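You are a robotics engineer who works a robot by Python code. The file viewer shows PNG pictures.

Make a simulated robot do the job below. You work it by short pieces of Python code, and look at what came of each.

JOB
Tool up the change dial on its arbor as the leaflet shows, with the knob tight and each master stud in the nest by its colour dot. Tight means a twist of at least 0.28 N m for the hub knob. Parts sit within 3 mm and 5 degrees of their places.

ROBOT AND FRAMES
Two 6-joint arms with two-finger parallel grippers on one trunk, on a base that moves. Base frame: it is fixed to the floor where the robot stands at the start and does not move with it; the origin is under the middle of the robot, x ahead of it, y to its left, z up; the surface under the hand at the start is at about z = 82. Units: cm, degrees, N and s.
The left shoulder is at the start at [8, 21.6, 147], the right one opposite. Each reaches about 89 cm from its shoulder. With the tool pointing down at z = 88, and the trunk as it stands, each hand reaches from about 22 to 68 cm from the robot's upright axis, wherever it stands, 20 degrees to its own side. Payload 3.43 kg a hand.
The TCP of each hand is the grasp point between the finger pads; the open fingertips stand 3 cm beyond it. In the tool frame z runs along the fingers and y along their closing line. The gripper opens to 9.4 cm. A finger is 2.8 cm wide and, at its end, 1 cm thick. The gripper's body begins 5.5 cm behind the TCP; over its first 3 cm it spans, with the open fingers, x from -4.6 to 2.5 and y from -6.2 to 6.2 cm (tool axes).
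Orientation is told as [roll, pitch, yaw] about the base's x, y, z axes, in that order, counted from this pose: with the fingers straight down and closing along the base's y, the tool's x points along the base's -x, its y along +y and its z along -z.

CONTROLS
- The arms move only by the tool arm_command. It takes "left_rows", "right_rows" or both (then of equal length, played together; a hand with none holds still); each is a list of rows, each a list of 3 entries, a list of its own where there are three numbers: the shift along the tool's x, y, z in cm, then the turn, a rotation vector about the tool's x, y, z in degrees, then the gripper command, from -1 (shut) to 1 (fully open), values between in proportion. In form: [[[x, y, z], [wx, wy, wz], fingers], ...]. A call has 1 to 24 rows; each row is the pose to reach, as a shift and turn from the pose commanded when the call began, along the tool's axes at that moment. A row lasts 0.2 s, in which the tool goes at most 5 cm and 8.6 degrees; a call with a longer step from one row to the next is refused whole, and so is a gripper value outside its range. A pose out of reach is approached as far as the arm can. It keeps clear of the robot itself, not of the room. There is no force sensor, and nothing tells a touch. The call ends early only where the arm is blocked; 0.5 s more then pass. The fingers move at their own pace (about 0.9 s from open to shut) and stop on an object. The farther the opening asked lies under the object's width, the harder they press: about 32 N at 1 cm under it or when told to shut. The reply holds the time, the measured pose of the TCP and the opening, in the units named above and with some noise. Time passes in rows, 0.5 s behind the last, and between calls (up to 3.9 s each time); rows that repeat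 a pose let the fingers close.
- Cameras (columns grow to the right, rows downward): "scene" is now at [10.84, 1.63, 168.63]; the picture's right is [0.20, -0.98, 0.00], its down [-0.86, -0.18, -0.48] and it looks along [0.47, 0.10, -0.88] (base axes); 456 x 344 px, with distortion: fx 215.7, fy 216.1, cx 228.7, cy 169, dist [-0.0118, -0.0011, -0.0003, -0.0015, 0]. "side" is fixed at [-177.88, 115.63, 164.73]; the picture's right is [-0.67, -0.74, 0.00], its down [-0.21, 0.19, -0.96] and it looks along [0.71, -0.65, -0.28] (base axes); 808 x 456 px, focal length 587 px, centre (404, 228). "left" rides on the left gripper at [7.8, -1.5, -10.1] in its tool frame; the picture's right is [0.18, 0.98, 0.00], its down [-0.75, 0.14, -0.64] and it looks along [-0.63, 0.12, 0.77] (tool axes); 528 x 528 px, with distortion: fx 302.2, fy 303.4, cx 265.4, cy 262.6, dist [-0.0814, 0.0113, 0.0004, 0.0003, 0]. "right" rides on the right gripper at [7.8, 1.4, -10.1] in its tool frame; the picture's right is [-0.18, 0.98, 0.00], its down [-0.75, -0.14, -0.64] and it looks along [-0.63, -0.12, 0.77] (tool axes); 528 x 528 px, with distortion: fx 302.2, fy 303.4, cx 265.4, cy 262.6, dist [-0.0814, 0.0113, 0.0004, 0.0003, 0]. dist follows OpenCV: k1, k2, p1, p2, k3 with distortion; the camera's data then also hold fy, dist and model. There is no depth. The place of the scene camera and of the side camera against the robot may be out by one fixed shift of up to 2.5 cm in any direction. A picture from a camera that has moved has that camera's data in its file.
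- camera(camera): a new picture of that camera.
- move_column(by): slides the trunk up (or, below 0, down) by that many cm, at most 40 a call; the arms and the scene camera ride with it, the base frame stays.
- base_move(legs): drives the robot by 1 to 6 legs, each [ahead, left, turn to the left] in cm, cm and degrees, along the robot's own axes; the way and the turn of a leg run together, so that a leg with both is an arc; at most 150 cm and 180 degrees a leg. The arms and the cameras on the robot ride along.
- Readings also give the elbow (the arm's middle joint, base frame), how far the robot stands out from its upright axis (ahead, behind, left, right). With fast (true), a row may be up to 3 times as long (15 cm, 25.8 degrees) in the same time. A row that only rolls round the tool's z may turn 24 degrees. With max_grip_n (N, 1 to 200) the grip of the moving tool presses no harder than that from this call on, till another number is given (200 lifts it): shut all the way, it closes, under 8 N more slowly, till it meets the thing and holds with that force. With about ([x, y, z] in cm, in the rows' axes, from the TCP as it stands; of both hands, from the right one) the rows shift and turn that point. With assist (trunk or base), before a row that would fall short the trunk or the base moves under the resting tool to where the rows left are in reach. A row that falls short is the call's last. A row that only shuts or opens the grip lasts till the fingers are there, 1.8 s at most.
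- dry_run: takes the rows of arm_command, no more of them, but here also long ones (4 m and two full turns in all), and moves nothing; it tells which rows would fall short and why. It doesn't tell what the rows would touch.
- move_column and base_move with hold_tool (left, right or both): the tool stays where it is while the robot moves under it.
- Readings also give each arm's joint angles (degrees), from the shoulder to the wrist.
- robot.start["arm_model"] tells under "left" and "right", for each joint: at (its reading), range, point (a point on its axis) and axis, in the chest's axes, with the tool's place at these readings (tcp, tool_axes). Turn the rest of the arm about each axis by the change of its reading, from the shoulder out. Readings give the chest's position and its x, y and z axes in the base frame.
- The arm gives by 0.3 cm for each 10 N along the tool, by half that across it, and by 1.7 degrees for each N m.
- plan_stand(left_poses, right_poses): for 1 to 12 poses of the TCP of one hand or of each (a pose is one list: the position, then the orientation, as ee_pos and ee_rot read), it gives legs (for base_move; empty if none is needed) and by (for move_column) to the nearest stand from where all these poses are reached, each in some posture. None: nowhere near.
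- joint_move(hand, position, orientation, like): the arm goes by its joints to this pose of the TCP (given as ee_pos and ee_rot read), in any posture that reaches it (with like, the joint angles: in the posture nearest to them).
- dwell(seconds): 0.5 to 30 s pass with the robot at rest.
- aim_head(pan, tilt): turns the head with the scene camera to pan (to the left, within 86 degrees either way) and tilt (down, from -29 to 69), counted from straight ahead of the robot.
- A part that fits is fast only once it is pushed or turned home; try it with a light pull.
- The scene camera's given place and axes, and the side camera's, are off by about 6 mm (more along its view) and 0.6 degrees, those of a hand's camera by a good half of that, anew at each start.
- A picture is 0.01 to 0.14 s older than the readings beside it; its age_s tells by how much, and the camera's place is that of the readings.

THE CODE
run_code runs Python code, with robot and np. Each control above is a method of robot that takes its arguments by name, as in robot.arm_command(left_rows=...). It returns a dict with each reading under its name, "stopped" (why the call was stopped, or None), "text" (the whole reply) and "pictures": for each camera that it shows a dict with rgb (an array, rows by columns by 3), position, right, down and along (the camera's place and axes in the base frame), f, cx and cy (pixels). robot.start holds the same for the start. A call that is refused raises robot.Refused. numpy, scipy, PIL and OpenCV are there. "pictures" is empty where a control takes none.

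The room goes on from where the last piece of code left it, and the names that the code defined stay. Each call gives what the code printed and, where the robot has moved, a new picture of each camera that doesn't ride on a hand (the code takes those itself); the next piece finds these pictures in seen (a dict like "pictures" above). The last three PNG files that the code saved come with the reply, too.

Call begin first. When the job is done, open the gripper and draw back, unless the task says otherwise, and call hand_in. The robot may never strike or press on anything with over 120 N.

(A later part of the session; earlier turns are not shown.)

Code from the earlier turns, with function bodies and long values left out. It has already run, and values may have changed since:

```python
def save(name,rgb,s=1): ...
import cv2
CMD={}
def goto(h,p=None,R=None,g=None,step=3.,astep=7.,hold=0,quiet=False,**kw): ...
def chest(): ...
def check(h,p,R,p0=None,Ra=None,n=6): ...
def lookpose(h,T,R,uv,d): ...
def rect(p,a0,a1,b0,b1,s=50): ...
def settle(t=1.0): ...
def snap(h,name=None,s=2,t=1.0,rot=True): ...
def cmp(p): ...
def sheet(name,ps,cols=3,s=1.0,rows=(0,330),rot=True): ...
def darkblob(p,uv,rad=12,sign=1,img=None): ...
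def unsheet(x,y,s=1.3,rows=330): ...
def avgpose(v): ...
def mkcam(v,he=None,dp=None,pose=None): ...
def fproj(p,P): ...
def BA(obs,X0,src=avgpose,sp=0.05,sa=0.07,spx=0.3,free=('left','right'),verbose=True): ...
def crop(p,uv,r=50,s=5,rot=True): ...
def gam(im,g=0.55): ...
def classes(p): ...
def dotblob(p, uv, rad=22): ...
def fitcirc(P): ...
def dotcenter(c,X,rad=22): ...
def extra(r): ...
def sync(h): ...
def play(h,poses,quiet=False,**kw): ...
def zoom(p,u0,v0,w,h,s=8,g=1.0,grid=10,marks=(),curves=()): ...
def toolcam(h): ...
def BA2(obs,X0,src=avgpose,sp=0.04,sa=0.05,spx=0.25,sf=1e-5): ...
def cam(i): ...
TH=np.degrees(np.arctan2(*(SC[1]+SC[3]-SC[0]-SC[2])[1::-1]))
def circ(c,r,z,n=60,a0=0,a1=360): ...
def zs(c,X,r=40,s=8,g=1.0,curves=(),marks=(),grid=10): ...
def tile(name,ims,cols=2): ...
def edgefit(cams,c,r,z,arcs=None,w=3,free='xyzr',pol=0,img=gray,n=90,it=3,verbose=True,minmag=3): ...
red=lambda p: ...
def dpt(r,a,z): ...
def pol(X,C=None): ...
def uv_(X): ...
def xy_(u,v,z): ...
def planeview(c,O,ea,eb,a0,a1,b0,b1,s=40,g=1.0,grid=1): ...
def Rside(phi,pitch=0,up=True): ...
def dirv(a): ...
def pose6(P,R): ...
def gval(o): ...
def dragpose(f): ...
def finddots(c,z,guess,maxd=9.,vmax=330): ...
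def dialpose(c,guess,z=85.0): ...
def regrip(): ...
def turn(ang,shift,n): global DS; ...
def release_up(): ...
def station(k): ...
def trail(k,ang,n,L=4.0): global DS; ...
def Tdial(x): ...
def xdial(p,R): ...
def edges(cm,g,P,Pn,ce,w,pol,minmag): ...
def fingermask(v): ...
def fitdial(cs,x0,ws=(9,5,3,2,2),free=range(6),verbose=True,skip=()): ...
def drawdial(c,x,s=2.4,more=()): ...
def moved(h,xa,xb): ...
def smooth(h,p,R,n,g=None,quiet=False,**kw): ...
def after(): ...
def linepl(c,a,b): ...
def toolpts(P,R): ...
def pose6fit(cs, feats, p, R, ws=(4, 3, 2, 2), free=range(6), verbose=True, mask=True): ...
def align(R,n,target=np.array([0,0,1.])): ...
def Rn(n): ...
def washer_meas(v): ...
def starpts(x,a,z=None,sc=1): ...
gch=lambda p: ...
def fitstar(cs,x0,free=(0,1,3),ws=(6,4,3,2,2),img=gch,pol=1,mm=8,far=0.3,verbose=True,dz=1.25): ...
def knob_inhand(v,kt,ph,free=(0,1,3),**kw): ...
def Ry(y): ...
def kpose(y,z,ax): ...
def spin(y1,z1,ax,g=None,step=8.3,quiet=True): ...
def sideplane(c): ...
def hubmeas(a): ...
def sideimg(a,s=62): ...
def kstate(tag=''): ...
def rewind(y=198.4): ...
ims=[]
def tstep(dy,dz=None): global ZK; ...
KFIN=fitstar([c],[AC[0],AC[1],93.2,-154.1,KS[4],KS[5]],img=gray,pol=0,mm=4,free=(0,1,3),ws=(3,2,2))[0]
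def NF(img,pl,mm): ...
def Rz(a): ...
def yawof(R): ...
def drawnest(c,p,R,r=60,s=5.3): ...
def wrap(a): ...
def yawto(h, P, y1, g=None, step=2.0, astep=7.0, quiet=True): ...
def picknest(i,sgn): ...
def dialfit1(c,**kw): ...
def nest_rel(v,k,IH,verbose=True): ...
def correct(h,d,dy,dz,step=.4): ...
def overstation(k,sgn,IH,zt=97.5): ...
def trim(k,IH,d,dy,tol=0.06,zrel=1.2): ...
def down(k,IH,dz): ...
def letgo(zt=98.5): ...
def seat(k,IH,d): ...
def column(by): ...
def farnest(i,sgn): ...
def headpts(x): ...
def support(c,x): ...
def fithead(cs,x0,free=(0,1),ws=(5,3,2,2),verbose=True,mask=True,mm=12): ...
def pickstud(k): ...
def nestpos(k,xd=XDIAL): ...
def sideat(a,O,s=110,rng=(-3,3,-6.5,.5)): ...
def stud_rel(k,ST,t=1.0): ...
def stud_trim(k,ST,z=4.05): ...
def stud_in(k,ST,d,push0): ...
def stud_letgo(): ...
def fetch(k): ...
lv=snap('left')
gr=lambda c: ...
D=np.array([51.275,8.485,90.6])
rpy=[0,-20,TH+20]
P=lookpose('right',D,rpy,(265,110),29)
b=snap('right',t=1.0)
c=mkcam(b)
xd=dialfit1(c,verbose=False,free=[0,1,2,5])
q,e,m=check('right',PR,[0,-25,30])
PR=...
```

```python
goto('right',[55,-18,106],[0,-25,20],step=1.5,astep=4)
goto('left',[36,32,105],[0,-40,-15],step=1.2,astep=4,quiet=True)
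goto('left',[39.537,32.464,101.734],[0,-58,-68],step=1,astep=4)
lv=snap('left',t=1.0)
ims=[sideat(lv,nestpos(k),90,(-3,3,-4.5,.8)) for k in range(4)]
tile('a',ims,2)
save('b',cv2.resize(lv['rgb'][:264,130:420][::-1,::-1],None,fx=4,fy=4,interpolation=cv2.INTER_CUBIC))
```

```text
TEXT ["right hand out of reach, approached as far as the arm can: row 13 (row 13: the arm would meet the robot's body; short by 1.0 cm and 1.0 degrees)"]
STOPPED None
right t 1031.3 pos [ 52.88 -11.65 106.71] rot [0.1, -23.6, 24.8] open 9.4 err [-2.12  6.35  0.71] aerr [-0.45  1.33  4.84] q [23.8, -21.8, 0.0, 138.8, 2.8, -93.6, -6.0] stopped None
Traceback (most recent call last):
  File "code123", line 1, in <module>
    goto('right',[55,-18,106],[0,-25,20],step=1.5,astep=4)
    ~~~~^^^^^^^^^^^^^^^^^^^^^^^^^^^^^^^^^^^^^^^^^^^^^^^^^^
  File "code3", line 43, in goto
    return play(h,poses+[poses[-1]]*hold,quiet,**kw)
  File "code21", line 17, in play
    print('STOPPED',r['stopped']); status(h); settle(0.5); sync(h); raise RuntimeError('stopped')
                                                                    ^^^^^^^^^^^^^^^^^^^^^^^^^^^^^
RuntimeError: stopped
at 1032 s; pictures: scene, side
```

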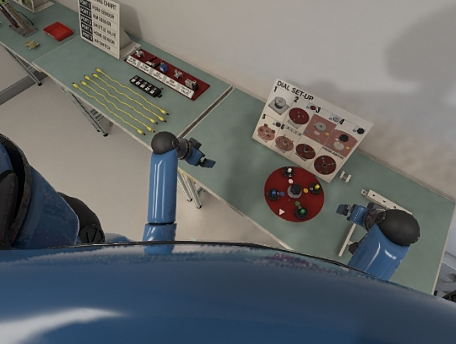

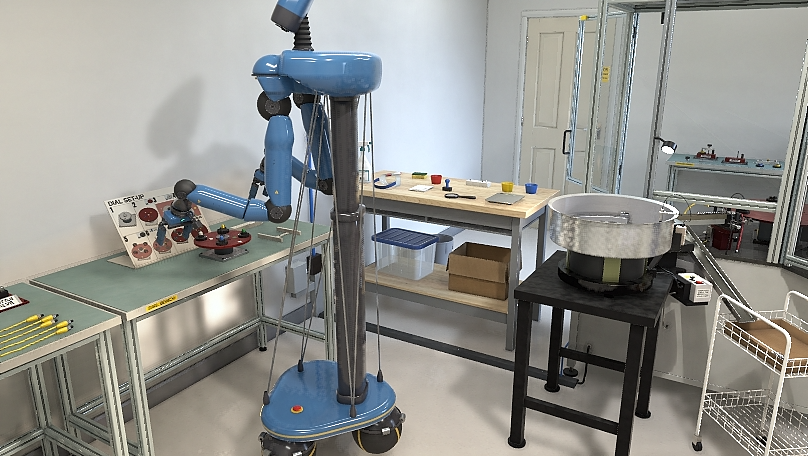

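```python
goto('right',[61,-14,105],[0,-18,22],step=1.2,astep=4)
goto('left',[36,32,105],[0,-40,-15],step=1.2,astep=4,quiet=True)
goto('left',[39.537,32.464,101.734],[0,-58,-68],step=1,astep=4)
lv=snap('left',t=1.0)
ims=[sideat(lv,nestpos(k),90,(-3,3,-4.5,.8)) for k in range(4)]
tile('a',ims,2)
save('b',cv2.resize(lv['rgb'][:264,130:420][::-1,::-1],None,fx=4,fy=4,interpolation=cv2.INTER_CUBIC))
```

```text
right t 1033.9 pos [ 61.1  -13.86 104.82] rot [0.1, -18.1, 21.8] open 9.4 err [ 0.1   0.14 -0.18] aerr [ 0.13 -0.06 -0.17] q [32.0, -7.1, 0.0, 124.8, 3.9, -99.8, -10.6] stopped None
left t 1039.6 pos [ 39.68  32.52 101.55] rot [-0.6, -57.9, -67.9] open 9.32 err [ 0.143  0.056 -0.184] aerr [-0.03  0.33 -0.41] q [4.8, 28.8, 0.0, 55.7, 53.7, -107.9, -108.5] stopped None
e [-0.839 -0.543  0.   ]
e [-0.955 -0.295  0.   ]
e [-0.955 -0.297  0.   ]
e [-0.781 -0.625  0.   ]
at 1041 s; pictures: scene, side, a.png, b.png
```

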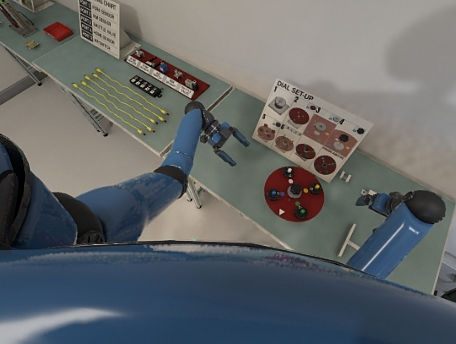

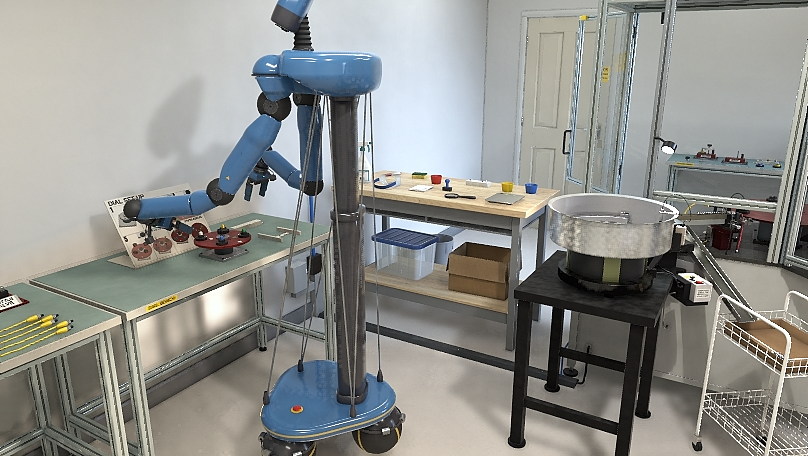

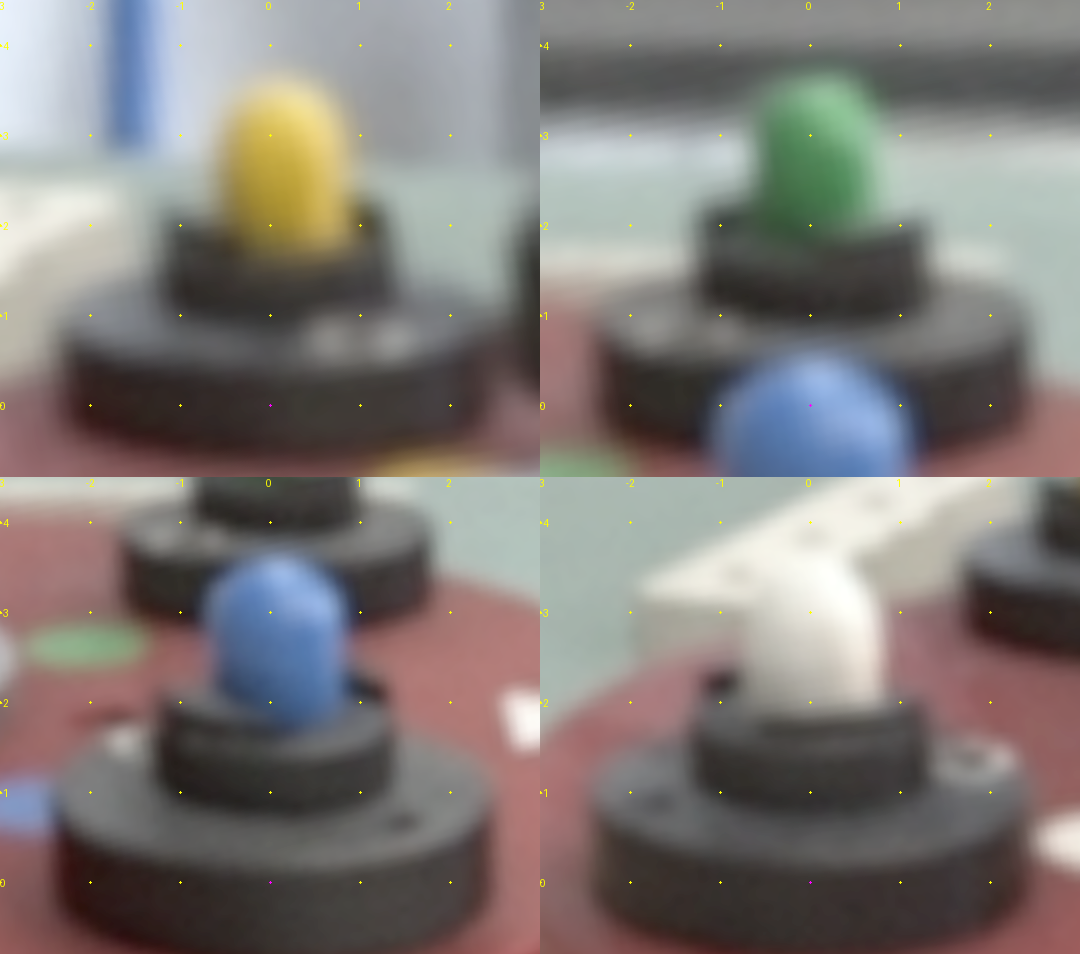

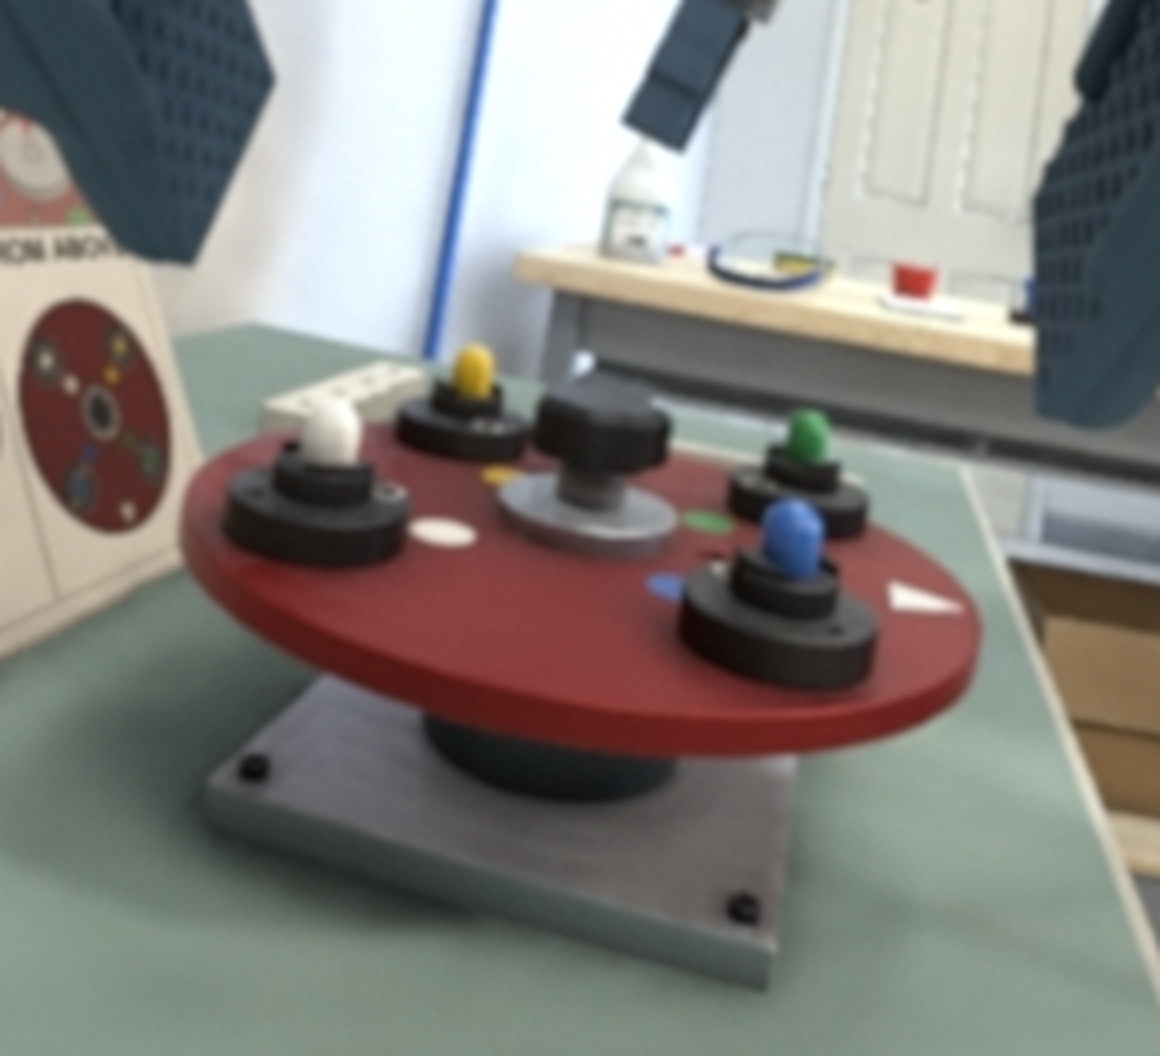

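```python
goto('left',[36,32,105],[0,-40,-15],step=1.2,astep=4,quiet=True)
goto('left',[29,39,104],[0,-28,10],step=1.2,astep=4)
r=robot.dwell(seconds=3)
s=robot.camera(camera='scene')['pictures']['scene']['rgb']
save('a',cv2.resize(s[60:290,190:456],None,fx=4,fy=4,interpolation=cv2.INTER_CUBIC))
print(r['left_opening'],r['right_opening'],r['left_ee_pos'],r['right_ee_pos'])
```

```text
left t 1045.8 pos [ 29.04  38.98 103.98] rot [-0.3, -27.9, 10.1] open 9.32 err [ 0.04 -0.02 -0.02] aerr [-0.28  0.05 -0.04] q [8.6, 0.3, 0.0, 112.6, 17.9, -91.1, -36.8] stopped None
9.32 9.4 [29.21, 39.09, 104.18] [60.93, -13.96, 104.88]
at 1049 s; pictures: scene, side, a.png
```

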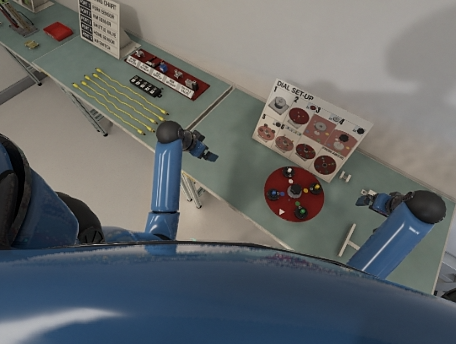

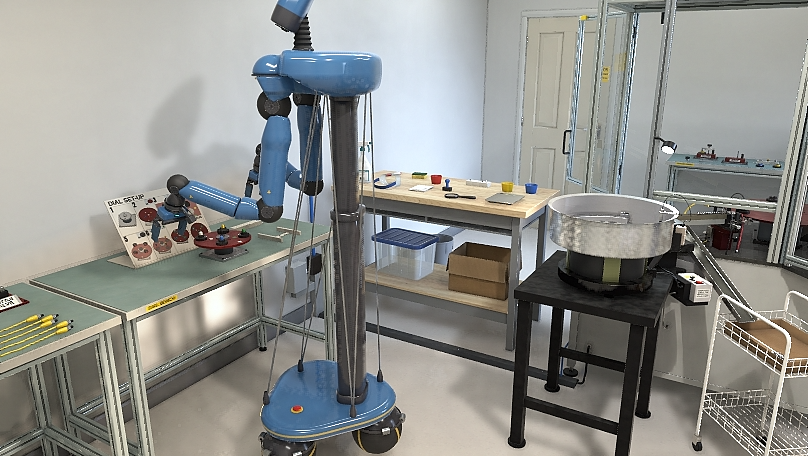

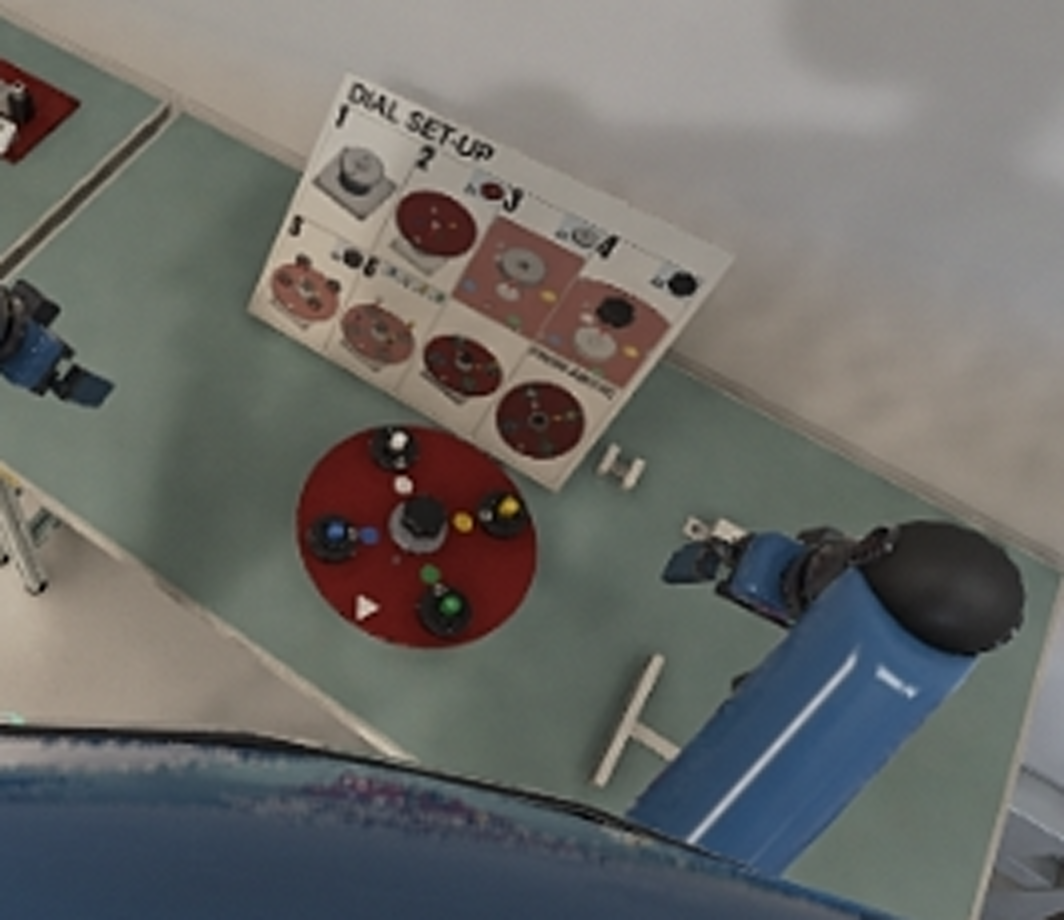

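Request:
hand_in()

```text
Handed in.
```

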